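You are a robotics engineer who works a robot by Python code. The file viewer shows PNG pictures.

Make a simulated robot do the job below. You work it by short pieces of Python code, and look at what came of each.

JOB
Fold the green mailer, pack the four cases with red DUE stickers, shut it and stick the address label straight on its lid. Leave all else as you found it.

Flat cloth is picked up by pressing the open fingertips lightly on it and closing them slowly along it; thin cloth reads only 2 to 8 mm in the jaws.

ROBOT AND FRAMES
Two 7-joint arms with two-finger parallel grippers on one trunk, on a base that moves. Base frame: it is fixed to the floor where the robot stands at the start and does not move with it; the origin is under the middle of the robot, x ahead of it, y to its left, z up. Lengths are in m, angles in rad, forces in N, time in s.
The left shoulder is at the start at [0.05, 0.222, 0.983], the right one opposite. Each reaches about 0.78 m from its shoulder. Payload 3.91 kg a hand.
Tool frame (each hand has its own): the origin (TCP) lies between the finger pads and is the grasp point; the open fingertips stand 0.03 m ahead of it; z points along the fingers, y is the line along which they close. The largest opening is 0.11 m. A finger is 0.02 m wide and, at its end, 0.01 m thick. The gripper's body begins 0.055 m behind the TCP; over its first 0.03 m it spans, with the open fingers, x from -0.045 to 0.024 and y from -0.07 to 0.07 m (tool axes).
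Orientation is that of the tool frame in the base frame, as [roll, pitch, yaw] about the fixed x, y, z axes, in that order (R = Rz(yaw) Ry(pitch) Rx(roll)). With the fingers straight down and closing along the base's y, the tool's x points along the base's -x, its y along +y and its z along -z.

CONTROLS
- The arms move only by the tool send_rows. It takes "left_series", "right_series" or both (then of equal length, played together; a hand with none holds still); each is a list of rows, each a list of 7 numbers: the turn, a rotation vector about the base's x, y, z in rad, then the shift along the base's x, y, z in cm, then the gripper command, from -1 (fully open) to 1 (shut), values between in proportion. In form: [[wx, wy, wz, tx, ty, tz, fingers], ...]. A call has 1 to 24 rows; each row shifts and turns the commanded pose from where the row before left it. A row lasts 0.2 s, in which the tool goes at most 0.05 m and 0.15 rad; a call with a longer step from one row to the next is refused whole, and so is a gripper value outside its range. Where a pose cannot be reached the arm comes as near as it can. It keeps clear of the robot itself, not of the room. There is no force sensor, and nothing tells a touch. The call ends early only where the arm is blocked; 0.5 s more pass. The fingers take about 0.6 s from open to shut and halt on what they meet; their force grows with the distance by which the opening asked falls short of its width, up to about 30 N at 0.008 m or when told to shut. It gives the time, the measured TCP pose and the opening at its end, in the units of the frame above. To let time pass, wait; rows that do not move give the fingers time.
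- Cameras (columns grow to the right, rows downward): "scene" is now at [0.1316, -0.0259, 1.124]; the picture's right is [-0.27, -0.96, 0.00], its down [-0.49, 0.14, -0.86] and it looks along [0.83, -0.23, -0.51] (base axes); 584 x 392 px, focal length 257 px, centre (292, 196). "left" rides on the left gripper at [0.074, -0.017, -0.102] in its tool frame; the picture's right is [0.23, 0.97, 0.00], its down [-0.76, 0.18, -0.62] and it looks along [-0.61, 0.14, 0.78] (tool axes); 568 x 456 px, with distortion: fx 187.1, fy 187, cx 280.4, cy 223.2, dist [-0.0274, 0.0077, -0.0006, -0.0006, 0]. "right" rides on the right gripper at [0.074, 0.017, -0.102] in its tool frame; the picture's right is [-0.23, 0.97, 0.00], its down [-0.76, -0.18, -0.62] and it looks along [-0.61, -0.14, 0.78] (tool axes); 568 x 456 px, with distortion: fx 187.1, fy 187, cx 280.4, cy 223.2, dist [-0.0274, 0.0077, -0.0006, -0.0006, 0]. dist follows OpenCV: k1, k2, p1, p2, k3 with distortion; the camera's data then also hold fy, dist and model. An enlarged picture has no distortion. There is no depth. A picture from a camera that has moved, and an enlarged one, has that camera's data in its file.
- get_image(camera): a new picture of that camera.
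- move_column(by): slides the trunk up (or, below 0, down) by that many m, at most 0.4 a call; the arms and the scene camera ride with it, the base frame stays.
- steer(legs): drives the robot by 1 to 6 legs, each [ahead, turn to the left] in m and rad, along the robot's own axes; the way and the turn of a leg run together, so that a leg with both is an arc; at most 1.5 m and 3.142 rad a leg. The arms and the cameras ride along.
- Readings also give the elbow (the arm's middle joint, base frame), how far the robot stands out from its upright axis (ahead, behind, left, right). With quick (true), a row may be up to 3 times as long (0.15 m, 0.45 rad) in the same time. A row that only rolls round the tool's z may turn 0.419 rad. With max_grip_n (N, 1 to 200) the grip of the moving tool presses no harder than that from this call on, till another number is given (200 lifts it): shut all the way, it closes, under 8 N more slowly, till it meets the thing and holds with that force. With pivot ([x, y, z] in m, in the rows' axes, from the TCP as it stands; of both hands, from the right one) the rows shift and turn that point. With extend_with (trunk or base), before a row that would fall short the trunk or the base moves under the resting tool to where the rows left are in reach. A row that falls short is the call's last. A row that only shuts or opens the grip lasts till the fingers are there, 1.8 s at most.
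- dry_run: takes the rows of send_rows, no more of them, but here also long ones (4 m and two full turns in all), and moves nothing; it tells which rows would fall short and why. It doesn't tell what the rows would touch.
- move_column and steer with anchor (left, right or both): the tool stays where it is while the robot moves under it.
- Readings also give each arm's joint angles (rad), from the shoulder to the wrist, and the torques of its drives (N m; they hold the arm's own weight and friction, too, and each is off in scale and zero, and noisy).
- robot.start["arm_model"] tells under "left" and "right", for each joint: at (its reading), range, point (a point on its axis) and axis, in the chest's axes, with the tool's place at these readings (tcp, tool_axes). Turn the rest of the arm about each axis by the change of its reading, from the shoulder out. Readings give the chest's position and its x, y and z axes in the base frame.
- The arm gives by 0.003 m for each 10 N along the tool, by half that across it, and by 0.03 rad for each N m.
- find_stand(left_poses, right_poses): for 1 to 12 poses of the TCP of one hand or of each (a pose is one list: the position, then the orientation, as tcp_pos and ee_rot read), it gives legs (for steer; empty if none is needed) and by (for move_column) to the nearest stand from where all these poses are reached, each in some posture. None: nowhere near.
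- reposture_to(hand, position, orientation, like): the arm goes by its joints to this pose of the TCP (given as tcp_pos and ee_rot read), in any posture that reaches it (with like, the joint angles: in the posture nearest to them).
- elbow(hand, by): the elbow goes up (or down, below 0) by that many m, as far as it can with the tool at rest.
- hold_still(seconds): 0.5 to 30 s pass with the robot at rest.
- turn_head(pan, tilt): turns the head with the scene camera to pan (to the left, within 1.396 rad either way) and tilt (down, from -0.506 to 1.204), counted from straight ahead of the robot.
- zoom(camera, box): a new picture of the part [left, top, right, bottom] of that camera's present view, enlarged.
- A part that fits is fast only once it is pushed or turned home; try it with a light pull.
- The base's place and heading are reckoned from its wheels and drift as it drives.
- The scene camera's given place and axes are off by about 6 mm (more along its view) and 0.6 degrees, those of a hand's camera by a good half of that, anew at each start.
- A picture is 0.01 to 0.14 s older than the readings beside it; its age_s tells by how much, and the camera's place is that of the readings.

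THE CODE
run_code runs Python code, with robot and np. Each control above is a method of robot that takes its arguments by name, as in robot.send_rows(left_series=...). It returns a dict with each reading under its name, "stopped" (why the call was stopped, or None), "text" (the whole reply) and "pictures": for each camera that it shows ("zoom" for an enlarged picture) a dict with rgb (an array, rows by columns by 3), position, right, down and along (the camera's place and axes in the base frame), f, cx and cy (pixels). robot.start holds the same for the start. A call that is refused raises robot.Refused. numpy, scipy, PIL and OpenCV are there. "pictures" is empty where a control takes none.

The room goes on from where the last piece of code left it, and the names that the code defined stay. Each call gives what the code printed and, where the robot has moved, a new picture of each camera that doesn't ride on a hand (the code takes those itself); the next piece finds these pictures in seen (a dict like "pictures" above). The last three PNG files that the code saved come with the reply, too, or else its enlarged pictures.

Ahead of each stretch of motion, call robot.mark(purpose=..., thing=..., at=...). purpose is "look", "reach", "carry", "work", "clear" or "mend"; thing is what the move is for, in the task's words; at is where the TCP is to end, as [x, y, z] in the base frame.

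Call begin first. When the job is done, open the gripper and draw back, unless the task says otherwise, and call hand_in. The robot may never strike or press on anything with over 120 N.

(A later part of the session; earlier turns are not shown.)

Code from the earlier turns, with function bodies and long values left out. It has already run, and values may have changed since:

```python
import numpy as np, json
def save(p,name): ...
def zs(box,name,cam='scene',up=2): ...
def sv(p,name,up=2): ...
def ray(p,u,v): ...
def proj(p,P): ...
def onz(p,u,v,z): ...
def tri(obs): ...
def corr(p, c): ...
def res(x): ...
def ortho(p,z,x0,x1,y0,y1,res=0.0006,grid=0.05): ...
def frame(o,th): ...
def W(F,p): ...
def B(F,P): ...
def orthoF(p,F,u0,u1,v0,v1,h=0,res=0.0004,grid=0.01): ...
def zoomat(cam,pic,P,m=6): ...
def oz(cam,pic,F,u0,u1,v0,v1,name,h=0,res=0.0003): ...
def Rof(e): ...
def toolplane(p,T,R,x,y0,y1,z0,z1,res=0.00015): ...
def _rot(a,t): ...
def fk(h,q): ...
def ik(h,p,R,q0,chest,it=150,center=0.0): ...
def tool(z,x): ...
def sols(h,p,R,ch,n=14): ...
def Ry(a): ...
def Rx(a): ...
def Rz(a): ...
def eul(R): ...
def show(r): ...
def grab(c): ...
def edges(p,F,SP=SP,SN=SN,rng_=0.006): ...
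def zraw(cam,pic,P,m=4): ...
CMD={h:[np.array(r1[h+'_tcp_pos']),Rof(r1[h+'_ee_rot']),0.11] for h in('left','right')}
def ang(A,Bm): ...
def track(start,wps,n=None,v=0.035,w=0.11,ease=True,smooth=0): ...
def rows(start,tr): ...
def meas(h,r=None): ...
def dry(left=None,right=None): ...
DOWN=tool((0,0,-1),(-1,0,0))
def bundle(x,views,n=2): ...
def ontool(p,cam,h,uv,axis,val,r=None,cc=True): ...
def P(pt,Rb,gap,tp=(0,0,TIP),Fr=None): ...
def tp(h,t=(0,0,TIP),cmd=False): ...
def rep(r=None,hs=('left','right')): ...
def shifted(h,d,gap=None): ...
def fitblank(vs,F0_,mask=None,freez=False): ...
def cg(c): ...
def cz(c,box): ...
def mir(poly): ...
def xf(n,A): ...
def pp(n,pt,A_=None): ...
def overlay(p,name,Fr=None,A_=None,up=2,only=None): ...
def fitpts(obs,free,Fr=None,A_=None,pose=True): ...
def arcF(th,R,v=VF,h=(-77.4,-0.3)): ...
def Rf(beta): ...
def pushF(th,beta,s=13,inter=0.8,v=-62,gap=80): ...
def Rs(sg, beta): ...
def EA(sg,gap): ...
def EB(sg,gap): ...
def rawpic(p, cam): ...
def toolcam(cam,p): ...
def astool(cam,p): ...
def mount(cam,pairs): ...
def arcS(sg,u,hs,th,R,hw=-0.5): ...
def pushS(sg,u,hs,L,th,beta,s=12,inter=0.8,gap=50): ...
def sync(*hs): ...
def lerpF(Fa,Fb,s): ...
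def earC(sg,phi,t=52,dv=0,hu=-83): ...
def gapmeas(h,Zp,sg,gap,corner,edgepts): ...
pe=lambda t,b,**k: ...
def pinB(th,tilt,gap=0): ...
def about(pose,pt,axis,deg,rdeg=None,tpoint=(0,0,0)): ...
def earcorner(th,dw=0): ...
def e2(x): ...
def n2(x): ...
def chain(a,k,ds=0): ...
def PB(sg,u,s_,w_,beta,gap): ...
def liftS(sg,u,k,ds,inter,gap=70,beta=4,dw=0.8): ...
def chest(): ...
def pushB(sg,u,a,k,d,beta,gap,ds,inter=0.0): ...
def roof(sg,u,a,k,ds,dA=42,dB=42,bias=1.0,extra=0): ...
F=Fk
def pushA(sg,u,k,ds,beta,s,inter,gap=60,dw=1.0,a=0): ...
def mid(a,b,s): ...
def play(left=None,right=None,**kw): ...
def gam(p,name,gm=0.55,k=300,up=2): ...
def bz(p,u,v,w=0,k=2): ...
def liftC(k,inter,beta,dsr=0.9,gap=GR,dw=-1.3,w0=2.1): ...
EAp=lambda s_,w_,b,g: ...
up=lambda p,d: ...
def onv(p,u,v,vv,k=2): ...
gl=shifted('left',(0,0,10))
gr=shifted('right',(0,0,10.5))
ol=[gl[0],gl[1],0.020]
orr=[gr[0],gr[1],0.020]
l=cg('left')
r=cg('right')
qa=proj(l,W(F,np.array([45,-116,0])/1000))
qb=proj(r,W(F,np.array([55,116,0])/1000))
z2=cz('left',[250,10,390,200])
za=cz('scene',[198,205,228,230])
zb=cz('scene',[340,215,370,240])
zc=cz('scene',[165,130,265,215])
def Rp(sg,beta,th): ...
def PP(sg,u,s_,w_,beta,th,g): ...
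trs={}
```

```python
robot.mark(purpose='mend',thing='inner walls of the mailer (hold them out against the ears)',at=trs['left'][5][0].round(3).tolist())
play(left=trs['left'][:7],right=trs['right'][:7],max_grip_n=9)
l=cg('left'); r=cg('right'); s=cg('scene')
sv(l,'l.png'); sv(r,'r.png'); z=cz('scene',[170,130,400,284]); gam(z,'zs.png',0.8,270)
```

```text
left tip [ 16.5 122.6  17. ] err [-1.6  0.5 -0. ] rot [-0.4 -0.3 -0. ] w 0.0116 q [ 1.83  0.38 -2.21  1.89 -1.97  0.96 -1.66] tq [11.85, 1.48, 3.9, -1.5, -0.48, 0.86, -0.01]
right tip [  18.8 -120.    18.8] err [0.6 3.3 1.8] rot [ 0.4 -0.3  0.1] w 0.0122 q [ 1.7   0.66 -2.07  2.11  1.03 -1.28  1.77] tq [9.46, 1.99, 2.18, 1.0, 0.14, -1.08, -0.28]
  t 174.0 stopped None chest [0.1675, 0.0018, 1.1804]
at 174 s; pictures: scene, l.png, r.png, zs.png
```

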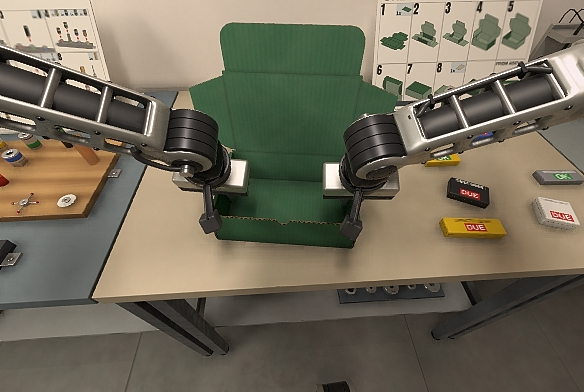

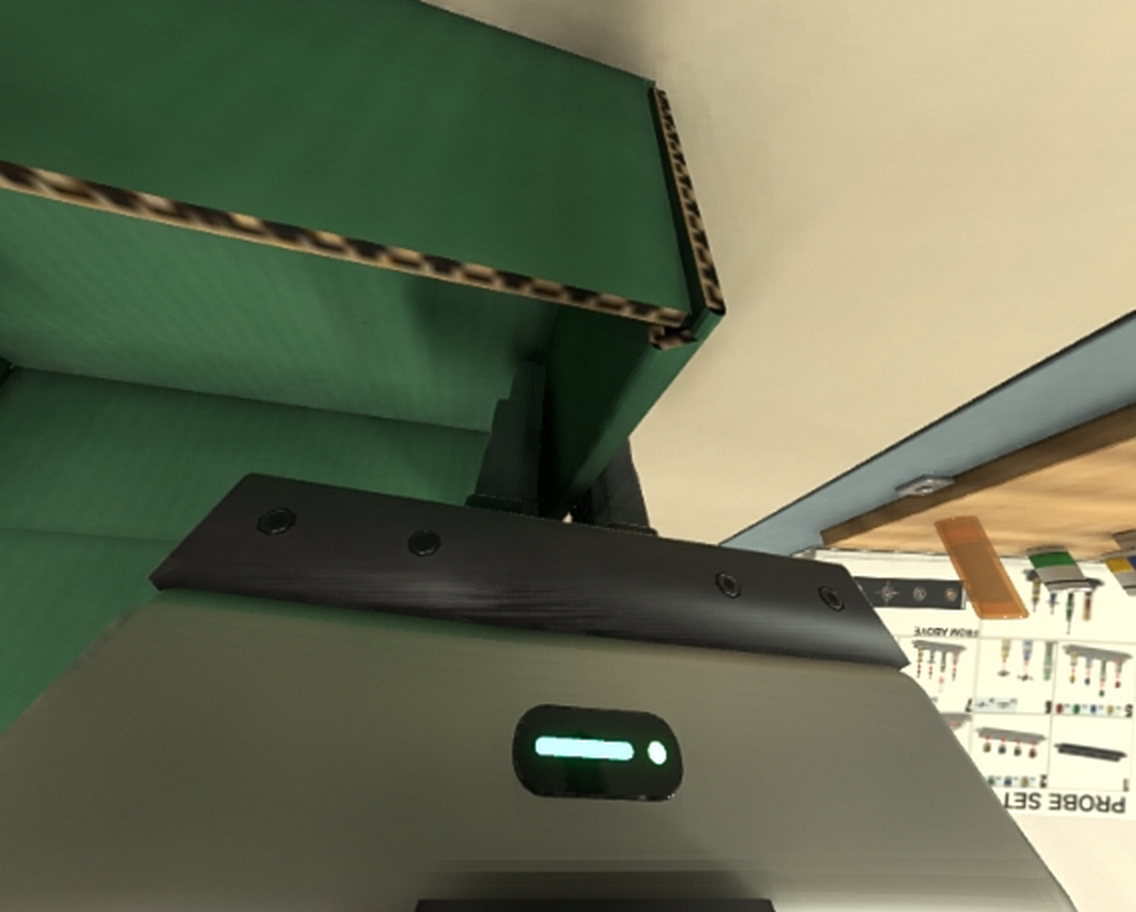

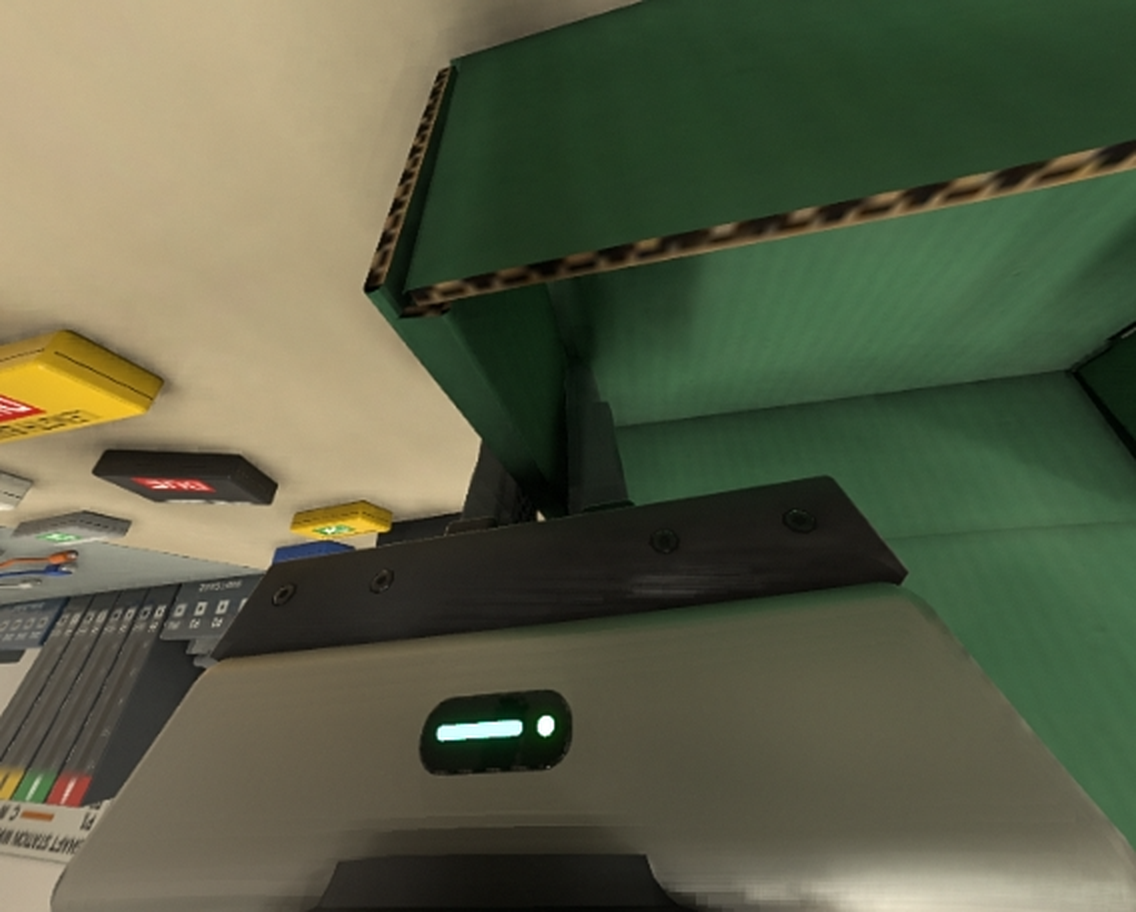

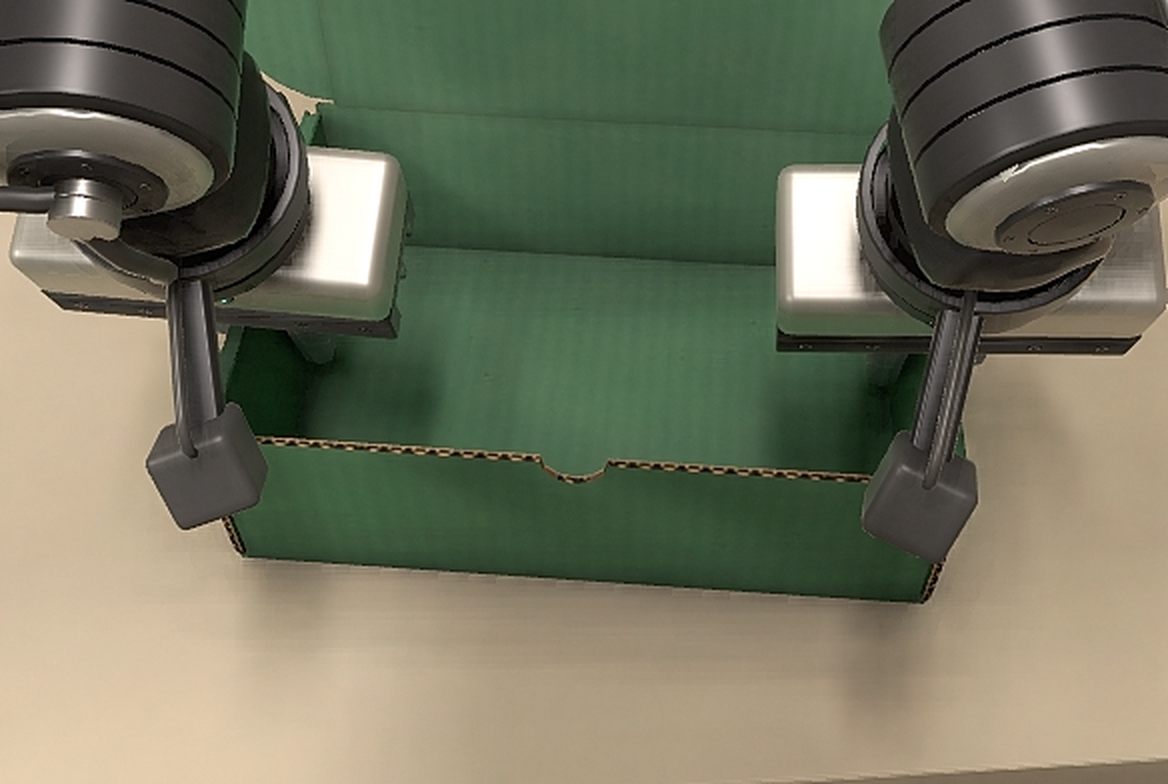

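```python
robot.mark(purpose='work',thing='tops of the side walls (press the tabs into their slots)',at=trs['left'][-1][0].round(3).tolist())
play(left=trs['left'][7:],right=trs['right'][7:])
za=cz('left',[295,130,385,200]); gam(za,'za.png',0.6,300)
zb=cz('right',[165,115,255,185]); gam(zb,'zb.png',0.6,300)
zc=cz('right',[505,125,568,200]); gam(zc,'zc.png',0.5,380)
```

```text
left tip [ 17.3 123.8   3.9] err [-0.9  2.   9.4] rot [-1.  -0.5 -0.2] w 0.0122 q [ 1.79  0.37 -2.22  1.87 -2.    0.94 -1.65] tq [4.48, -1.74, -0.11, 0.15, 0.38, 0.05, 0.03]
right tip [  19.6 -120.     4.1] err [1.3 2.9 6.6] rot [ 1.2 -0.6  0.4] w 0.0114 q [ 1.66  0.66 -2.08  2.1   0.98 -1.25  1.78] tq [6.02, 1.58, 0.25, 0.75, 0.77, -0.68, -0.24]
  t 175.4 stopped None chest [0.1657, -0.0001, 1.1814]
at 176 s; pictures: scene, za.png, zb.png, zc.png
```

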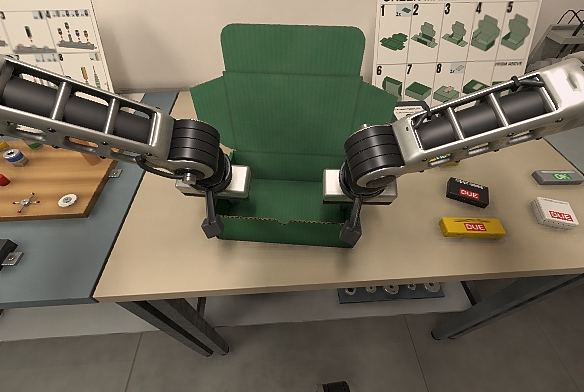

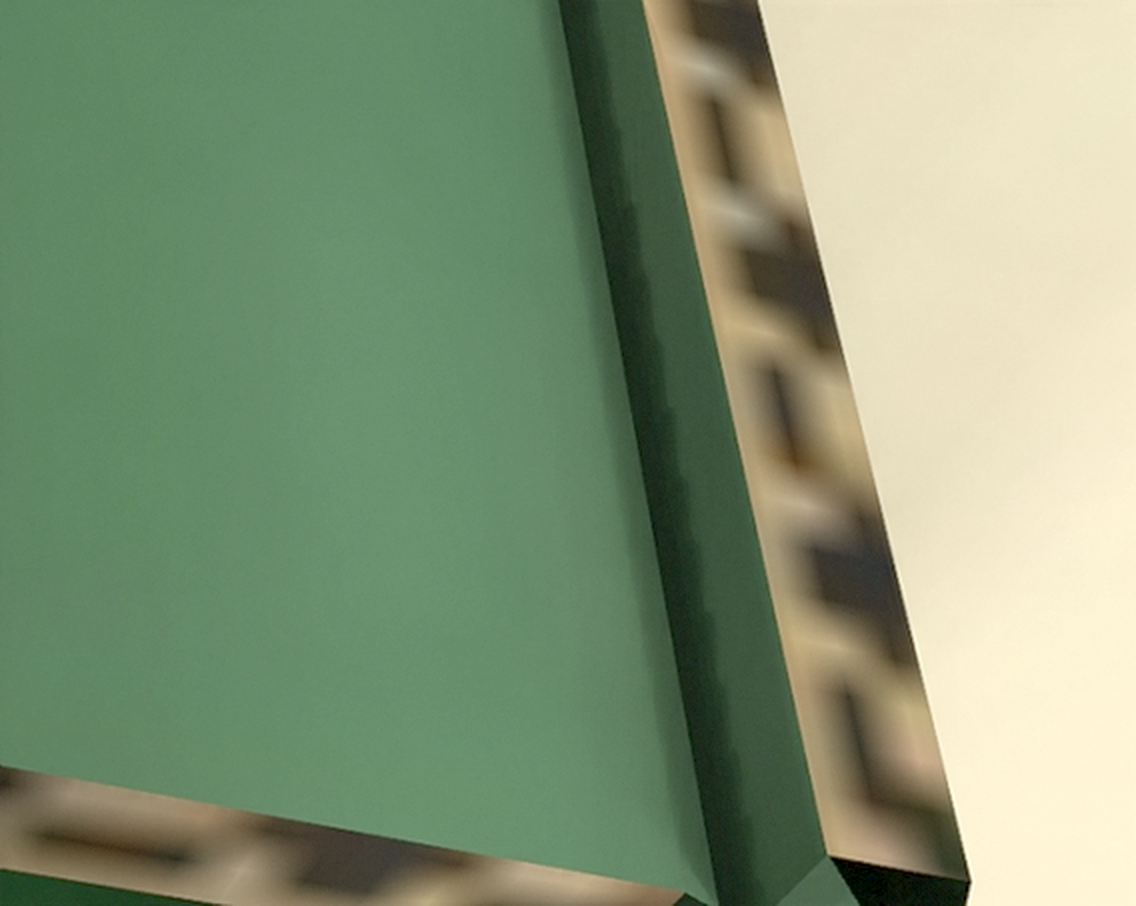

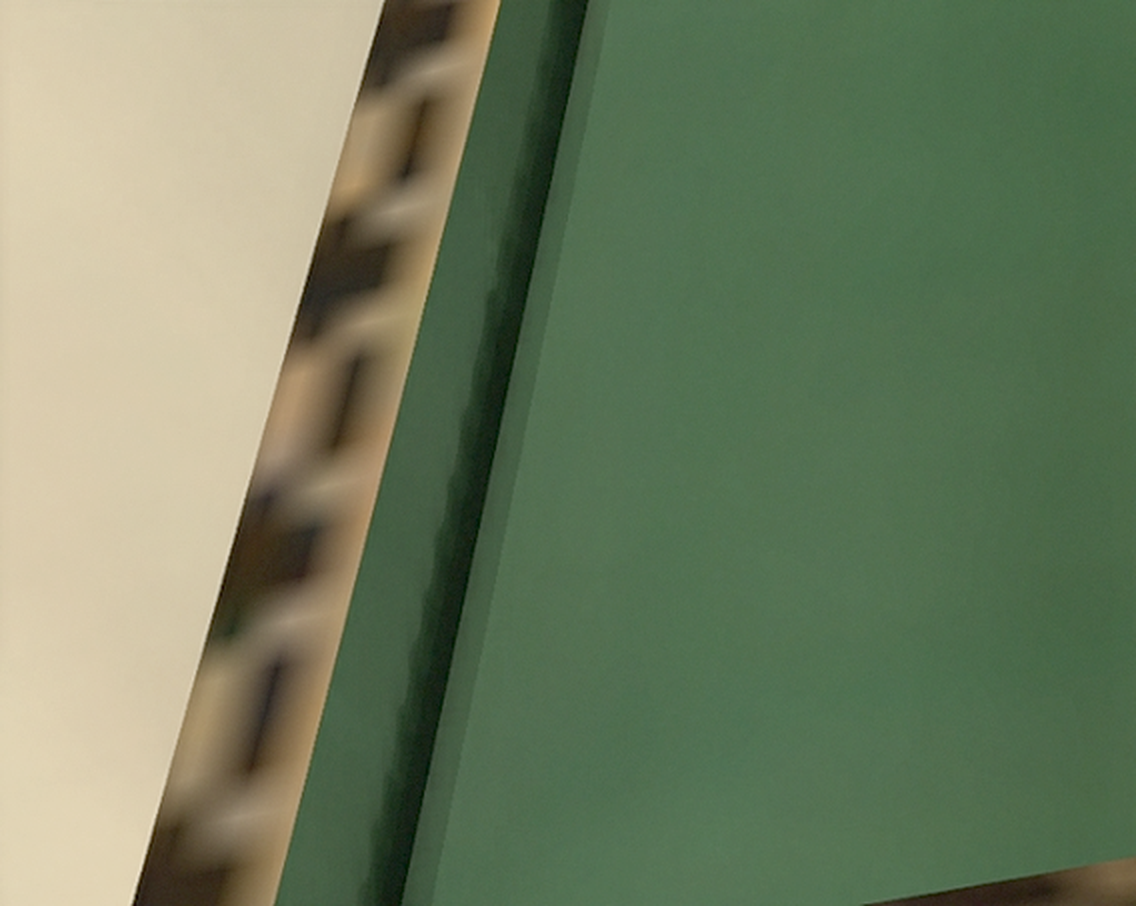

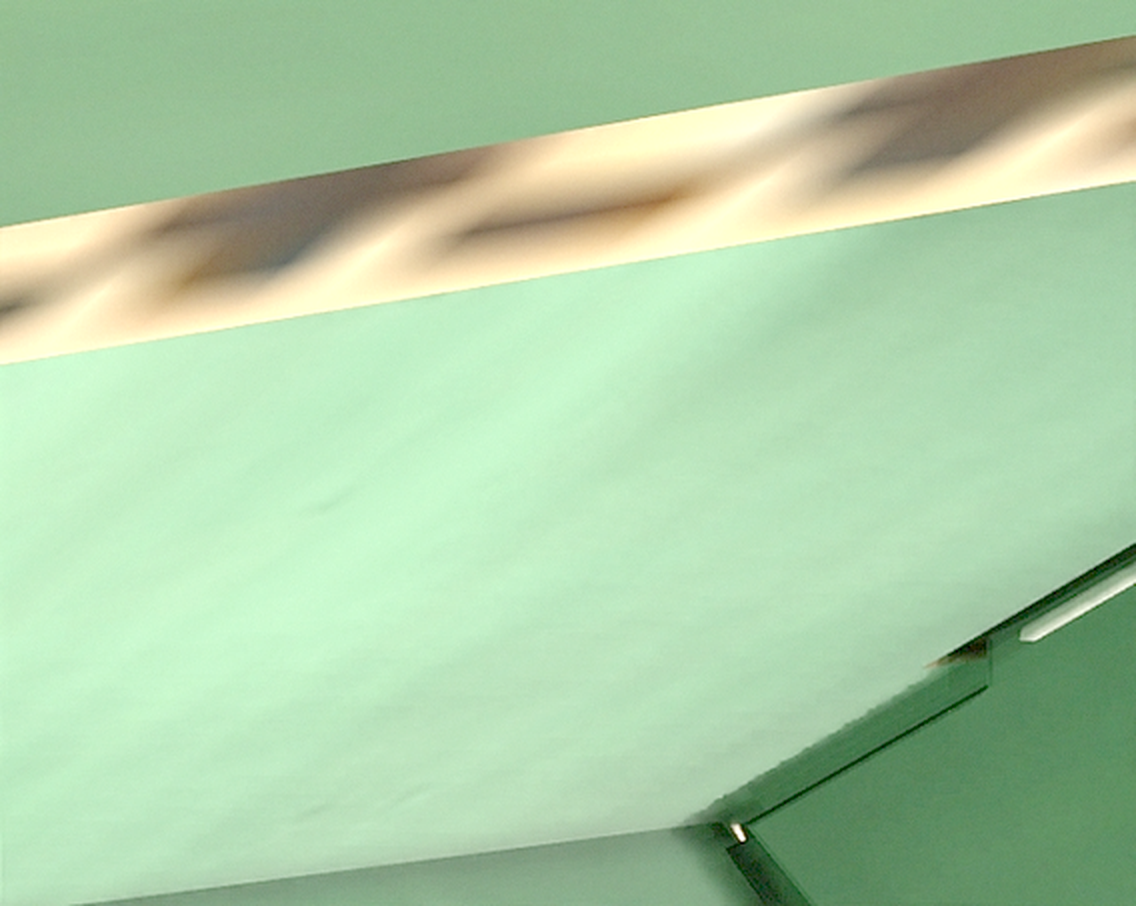

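```python
l=cg('left'); r=cg('right'); gam(l,'l.png',0.7,290); gam(r,'r.png',0.7,290)
z=cz('scene',[165,150,265,235]); gam(z,'zs.png',0.7,290)
```

```text
at 176 s; pictures: l.png, r.png, zs.png
```

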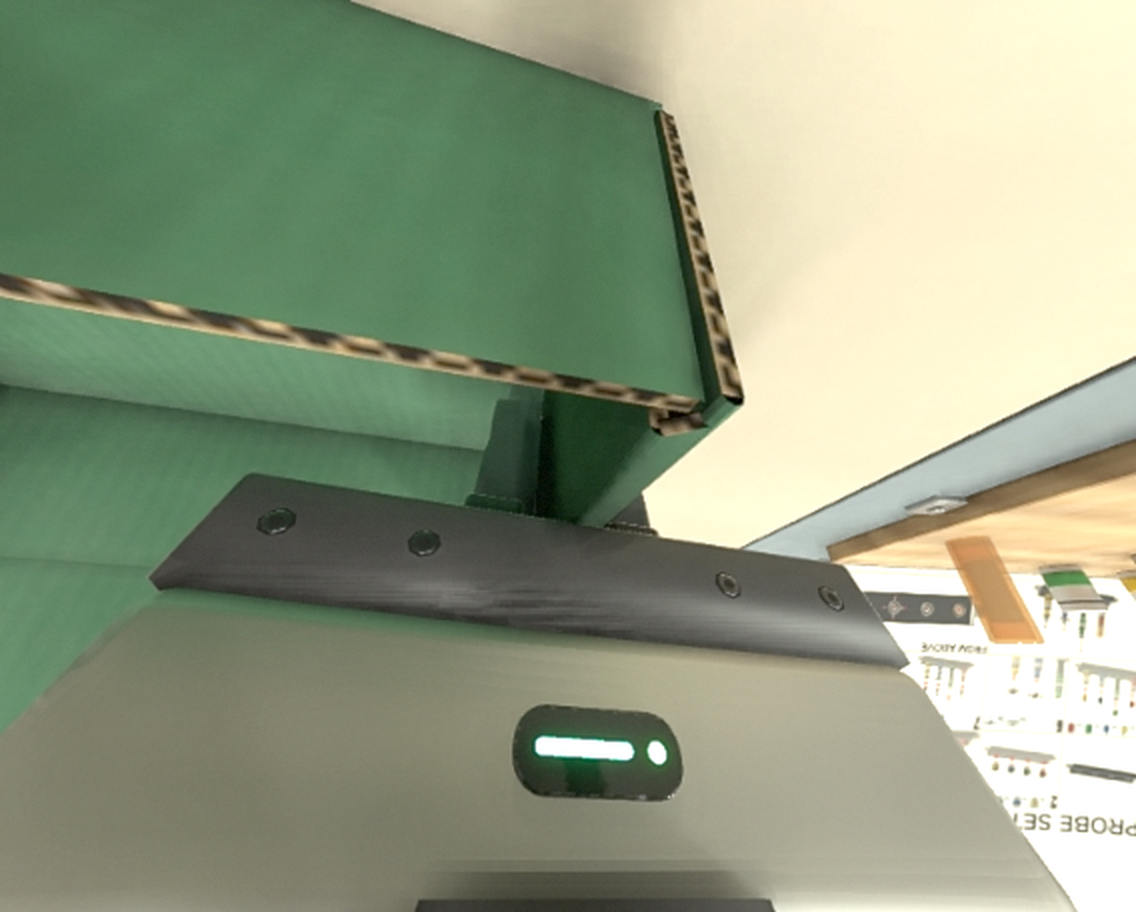

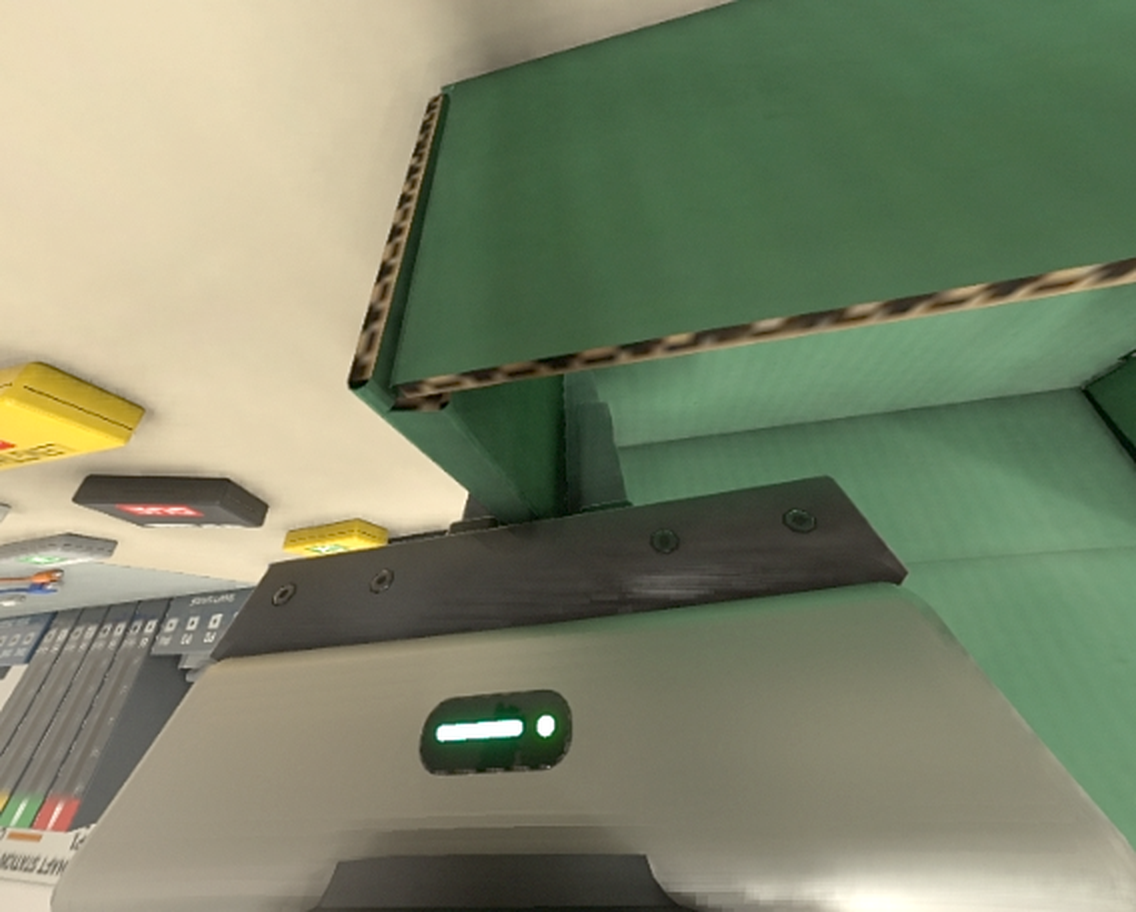

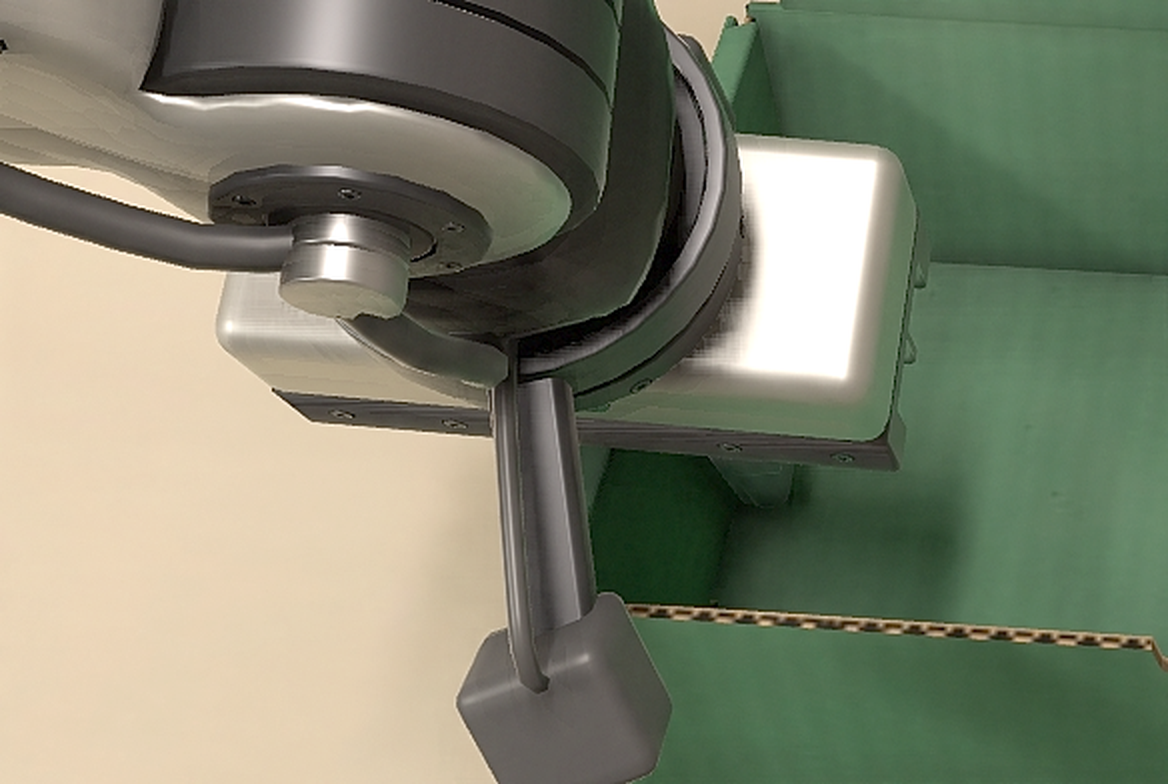

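```python
def rayB(p,u,v,k=2):
    o,d=ray(p,u/k,v/k); return B(F,o)*1000,d@F['R']/np.linalg.norm(d)
print('cam',rayB(l,0,0)[0].round(1),rayB(r,0,0)[0].round(1))
for p,pts in ((l,[(665,108),(741,402),(705,428),(660,434),(605,527),(575,524),(250,475),(840,565)]),(r,[(440,92),(350,386),(390,410),(445,407),(500,526),(535,520),(272,563),(828,477)])):
    for q in pts:
        o,d=rayB(p,*q); print(q,'dir',d.round(3),'w=-2',(o+d*(-2-o[2])/d[2]).round(1),'w=73.5',(o+d*(73.5-o[2])/d[2]).round(1),round((73.5-o[2])/d[2],1))
za=cz('left',[255,185,385,280]); gam(za,'za.png',0.6,330)
zb=cz('right',[165,180,295,275]); gam(zb,'zb.png',0.6,330)
```

```text
cam [-100.8   98.1   94.1] [-101.9  -97.8   94. ]
(665, 108) dir [ 0.266  0.232 -0.936] w=-2 [-73.6 121.9  -2. ] w=73.5 [-95.  103.2  73.5] 22.0
(741, 402) dir [ 0.628  0.558 -0.542] w=-2 [ 10.5 197.   -2. ] w=73.5 [-77.  119.2  73.5] 37.9
(705, 428) dir [ 0.703  0.501 -0.504] w=-2 [ 33.2 193.5  -2. ] w=73.5 [-72.1 118.5  73.5] 40.8
(660, 434) dir [ 0.761  0.407 -0.505] w=-2 [ 43.9 175.4  -2. ] w=73.5 [-69.8 114.6  73.5] 40.7
(605, 527) dir [ 0.908  0.301 -0.291] w=-2 [198.7 197.3  -2. ] w=73.5 [-36.7 119.3  73.5] 70.6
(575, 524) dir [ 0.928  0.225 -0.298] w=-2 [198.5 170.8  -2. ] w=73.5 [-36.7 113.6  73.5] 69.1
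(250, 475) dir [ 0.818 -0.494 -0.295] w=-2 [165.1 -62.7  -2. ] w=73.5 [-43.9  63.6  73.5] 69.6
(840, 565) dir [ 0.657  0.733 -0.177] w=-2 [256.4 496.5  -2. ] w=73.5 [-24.3 183.4  73.5] 116.4
(440, 92) dir [ 0.248 -0.246 -0.937] w=-2 [ -76.5 -123.    -2. ] w=73.5 [ -96.4 -103.2   73.5] 21.9
(350, 386) dir [ 0.578 -0.599 -0.555] w=-2 [  -1.9 -201.6   -2. ] w=73.5 [ -80.5 -120.    73.5] 37.0
(390, 410) dir [ 0.655 -0.542 -0.527] w=-2 [  17.4 -196.5   -2. ] w=73.5 [ -76.4 -118.9   73.5] 38.9
(445, 407) dir [ 0.713 -0.43  -0.554] w=-2 [  21.9 -172.4   -2. ] w=73.5 [ -75.4 -113.8   73.5] 37.1
(500, 526) dir [ 0.896 -0.34  -0.286] w=-2 [ 199.  -212.1   -2. ] w=73.5 [ -37.6 -122.3   73.5] 71.8
(535, 520) dir [ 0.92  -0.253 -0.3  ] w=-2 [ 192.9 -178.9   -2. ] w=73.5 [ -38.9 -115.2   73.5] 68.5
(272, 563) dir [ 0.645 -0.743 -0.178] w=-2 [ 247.1 -499.5   -2. ] w=73.5 [ -27.3 -183.7   73.5] 115.5
(828, 477) dir [ 0.852  0.43  -0.3  ] w=-2 [170.9  39.8  -2. ] w=73.5 [-43.6 -68.4  73.5] 68.4
at 176 s; pictures: za.png, zb.png
```

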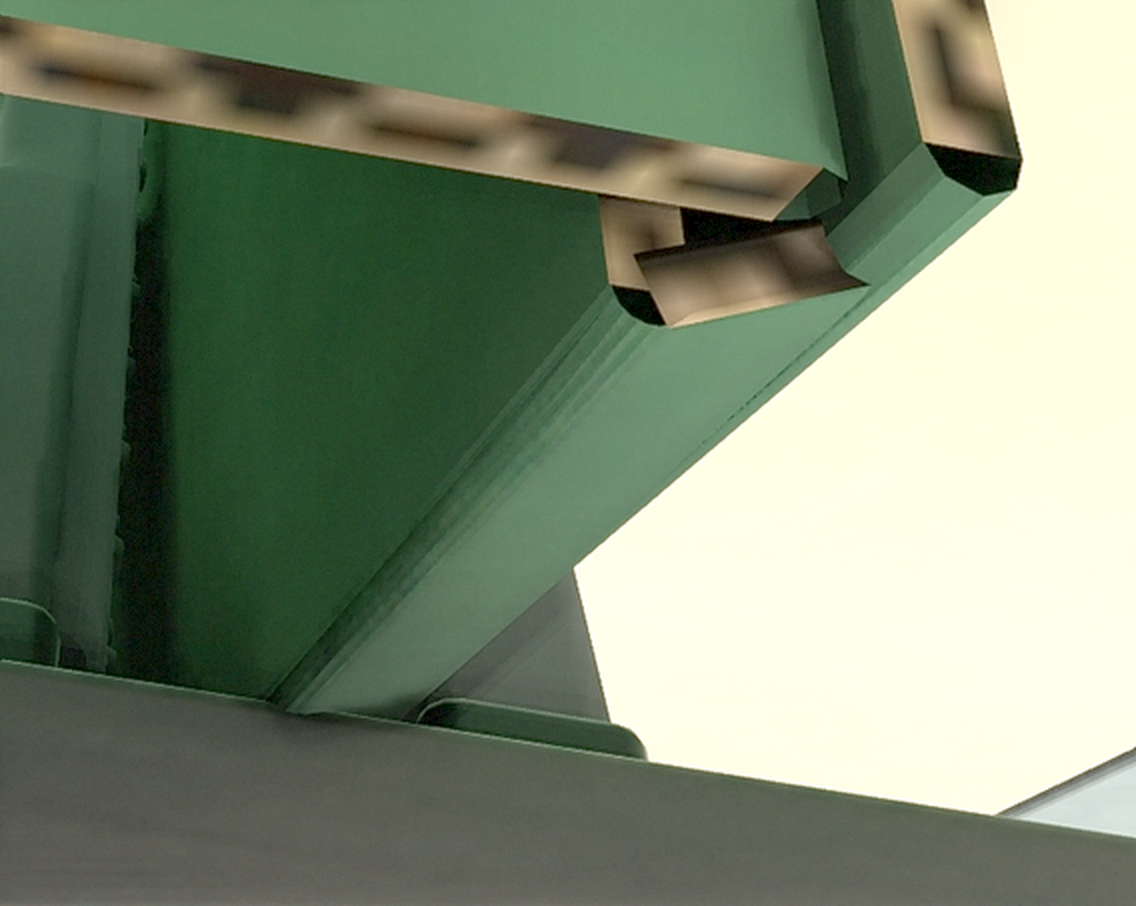

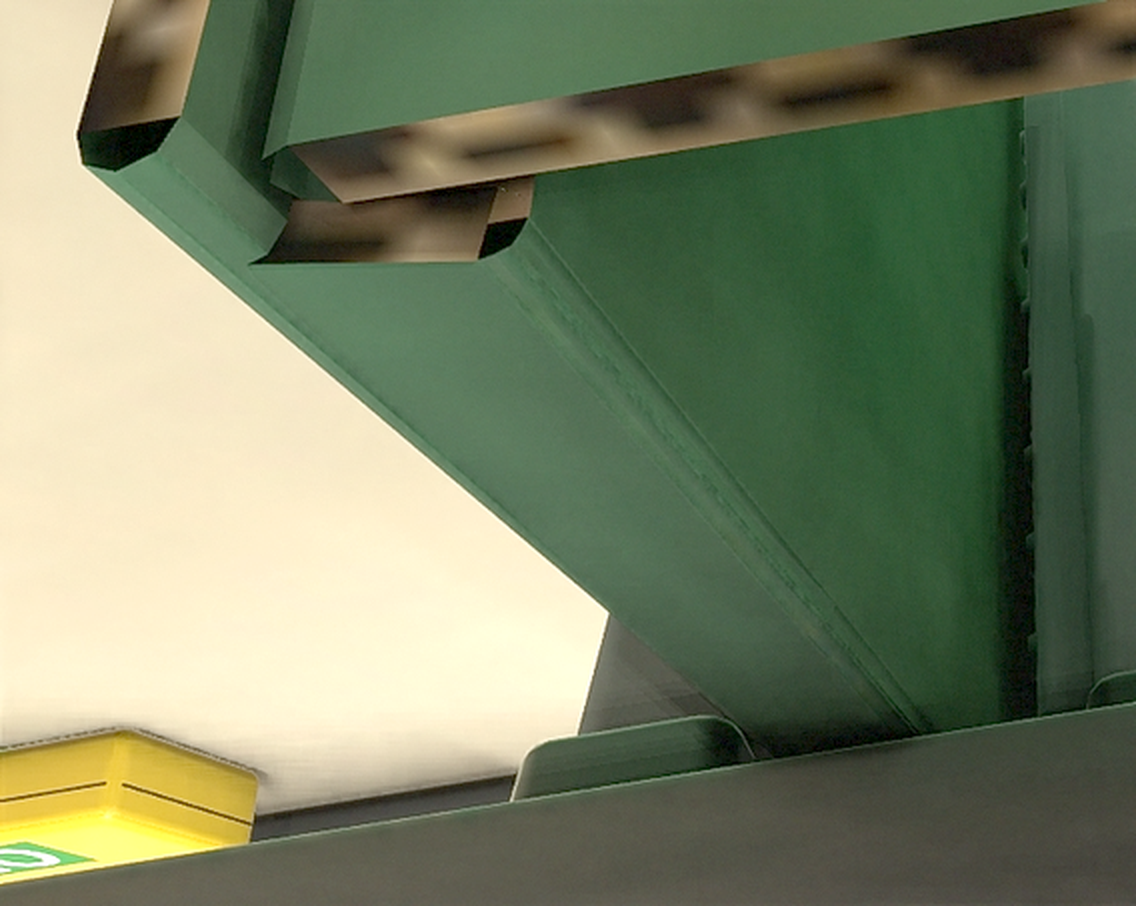

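```python
cl_=PP(1,25,122.3,-11,-4,28,0); cr_=PP(-1,25,122.5,-6.5,-4,28,0)
ml=PP(1,25,122.3,-1,-4,28,0); mr=PP(-1,25,122.5,2,-4,28,0)
robot.mark(purpose='work',thing='tops of the side walls (press the tabs into their slots)',at=cl_[0].round(3).tolist())
play(left=track(CMD['left'],[ml],n=2)+track(ml,[cl_],n=3)+[cl_],right=track(CMD['right'],[mr],n=2)+track(mr,[cr_],n=3)+[cr_])
za=cz('left',[255,195,385,290]); gam(za,'za.png',0.6,330)
zb=cz('right',[165,190,295,285]); gam(zb,'zb.png',0.6,330)
zc=cz('right',[505,135,568,210]); gam(zc,'zc.png',0.5,380)
```

```text
left tip [ 22.1 121.5   6.3] err [-2.6 -0.3 17.5] rot [-1.1  0.9 -0.3] w 0.0122 q [ 1.73  0.41 -2.18  1.9  -2.16  0.98 -1.58] tq [-0.11, -2.33, -3.65, 0.75, 0.69, -0.57, -0.01]
right tip [  22.6 -119.6    6.7] err [-2.   2.2 13.4] rot [1.4 0.9 0.3] w 0.0111 q [ 1.64  0.66 -2.1   2.12  0.87 -1.27  1.85] tq [2.53, -0.13, -1.06, 0.39, 0.51, 0.22, -0.13]
  t 177.0 stopped None chest [0.1648, 0.0013, 1.1823]
at 177 s; pictures: scene, za.png, zb.png, zc.png
```

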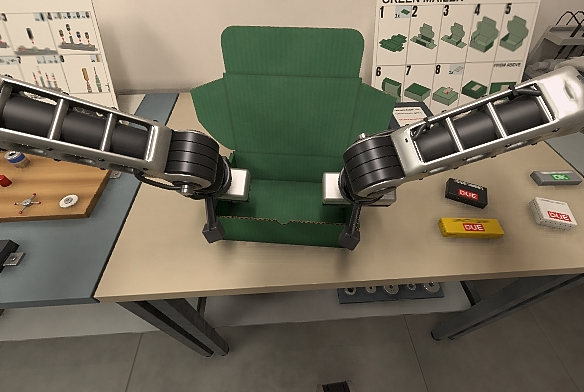

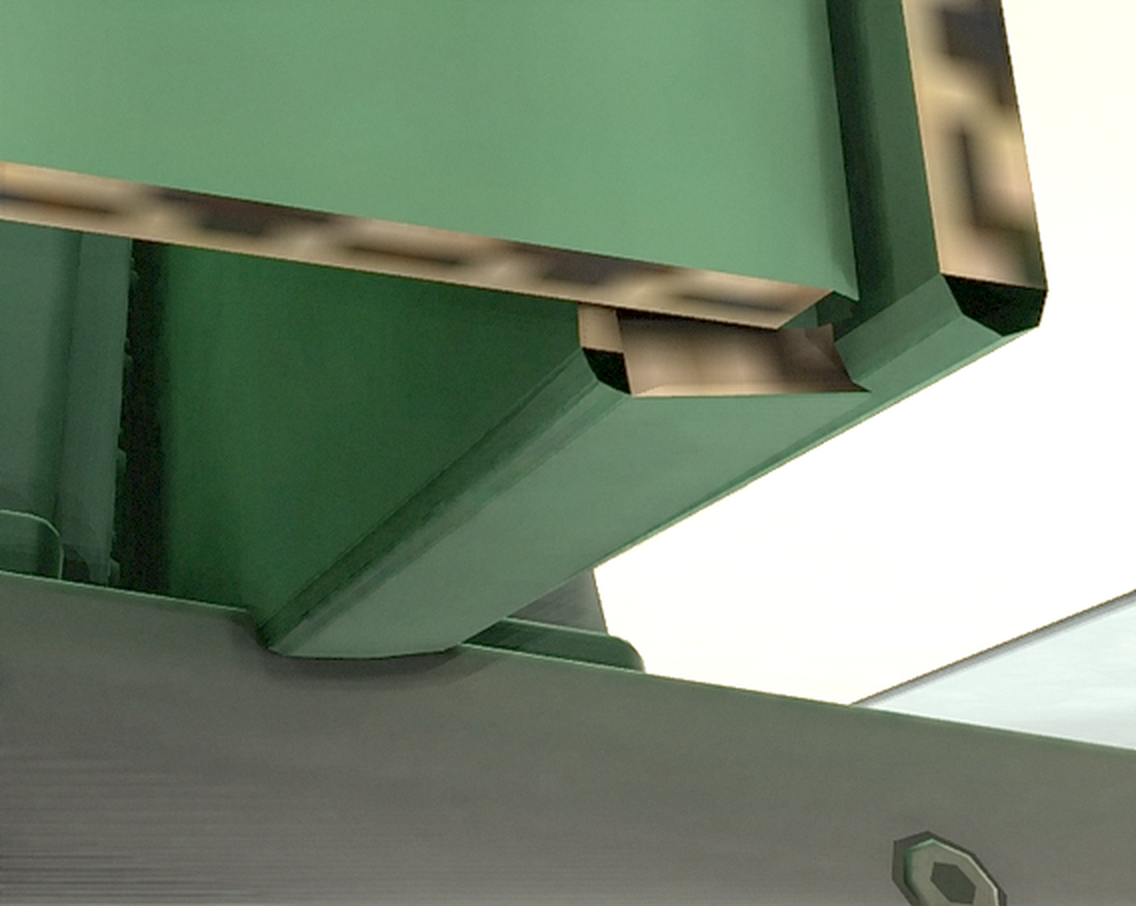

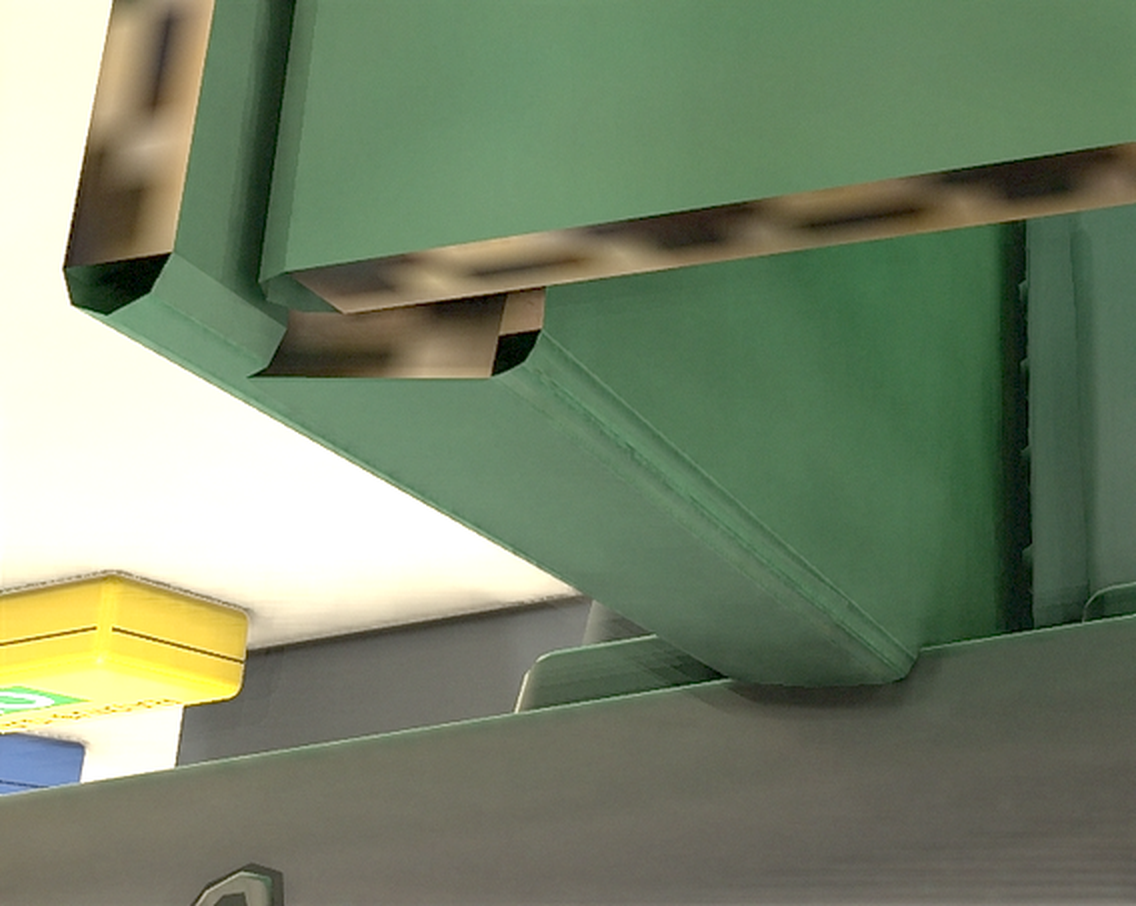

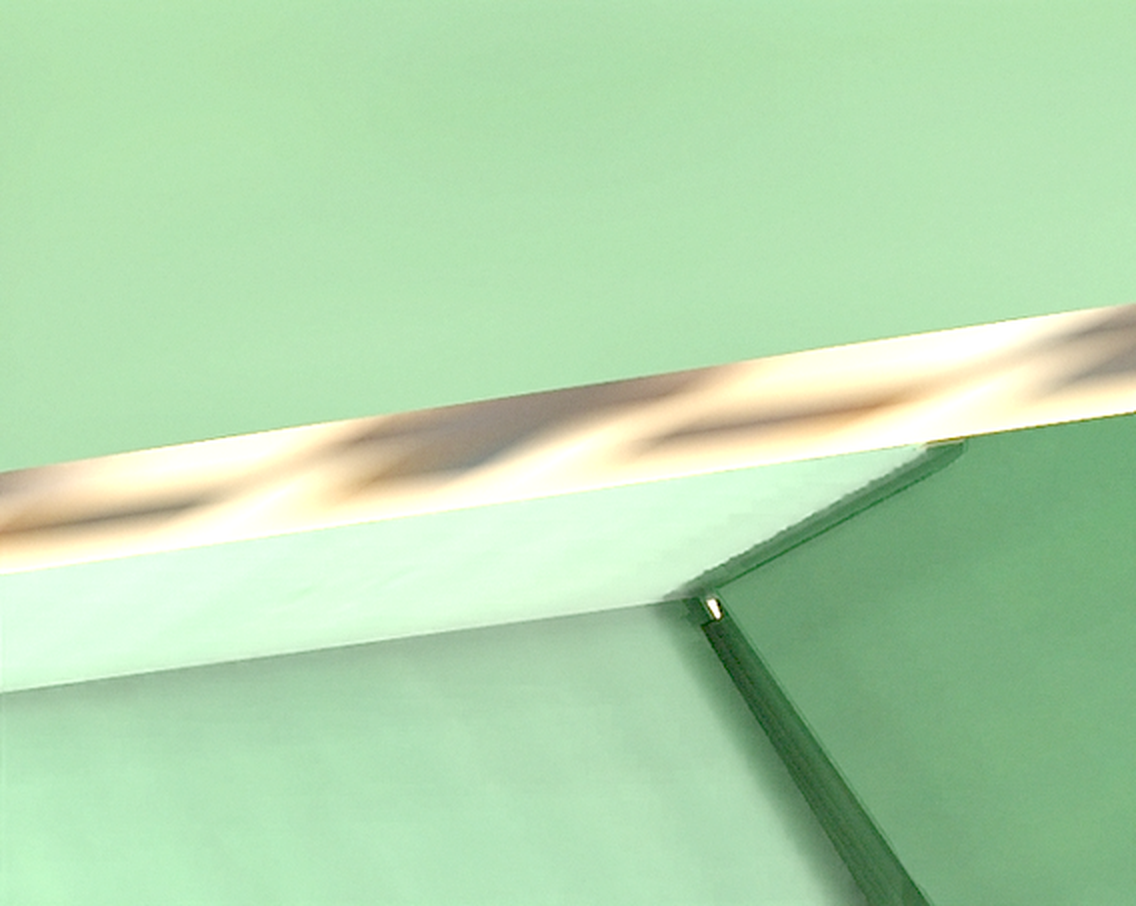

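```python
trs={}
for h,sg,s0,w0 in (('left',1,121.5,6),('right',-1,121.5,7)):
    a=PP(sg,24,s0,w0,-4,28,0); b=[a[0],a[1],0.028]
    c=PP(sg,14,s0-1.5,34,0,8,30)
    trs[h]=track(CMD[h],[a],n=2)+[b]+track(b,[c],n=4)
robot.mark(purpose='clear',thing='side walls of the mailer',at=trs['left'][-1][0].round(3).tolist())
play(**trs,max_grip_n=200)
l=cg('left'); r=cg('right')
qa=proj(l,W(F,np.array([45,-116,0])/1000)); qb=proj(r,W(F,np.array([55,116,0])/1000)); print(qa,qb)
za=cz('left',[0,int(qa[1])-38,80,int(qa[1])+42]); gam(za,'za.png',0.6,330)
zb=cz('right',[488,int(qb[1])-45,568,int(qb[1])+35]); gam(zb,'zb.png',0.5,380)
z=cz('scene',[190,120,380,260]); gam(z,'zs.png',0.7,290)
```

```text
left tip [ 12.4 121.9  34.7] err [-1.4  1.8  0.8] rot [ 0.2  0.3 -0.1] w 0.03 q [ 1.78  0.41 -2.07  1.72 -1.56  1.08 -2.04] tq [13.29, 0.2, 5.34, -0.81, -0.12, -0.05, -0.01]
right tip [  13.5 -118.7   36. ] err [-0.5  1.5  2.1] rot [-0.3  0.1  0.1] w 0.0297 q [ 1.72  0.71 -1.98  1.99  1.4  -1.23  1.49] tq [10.86, 1.02, 3.7, 0.21, -0.27, -0.23, -0.07]
  t 179.9 stopped None chest [0.1686, 0.0006, 1.1809]
[  8.7951 148.797 ] [532.8762 157.7052]
at 180 s; pictures: scene, za.png, zb.png, zs.png
```

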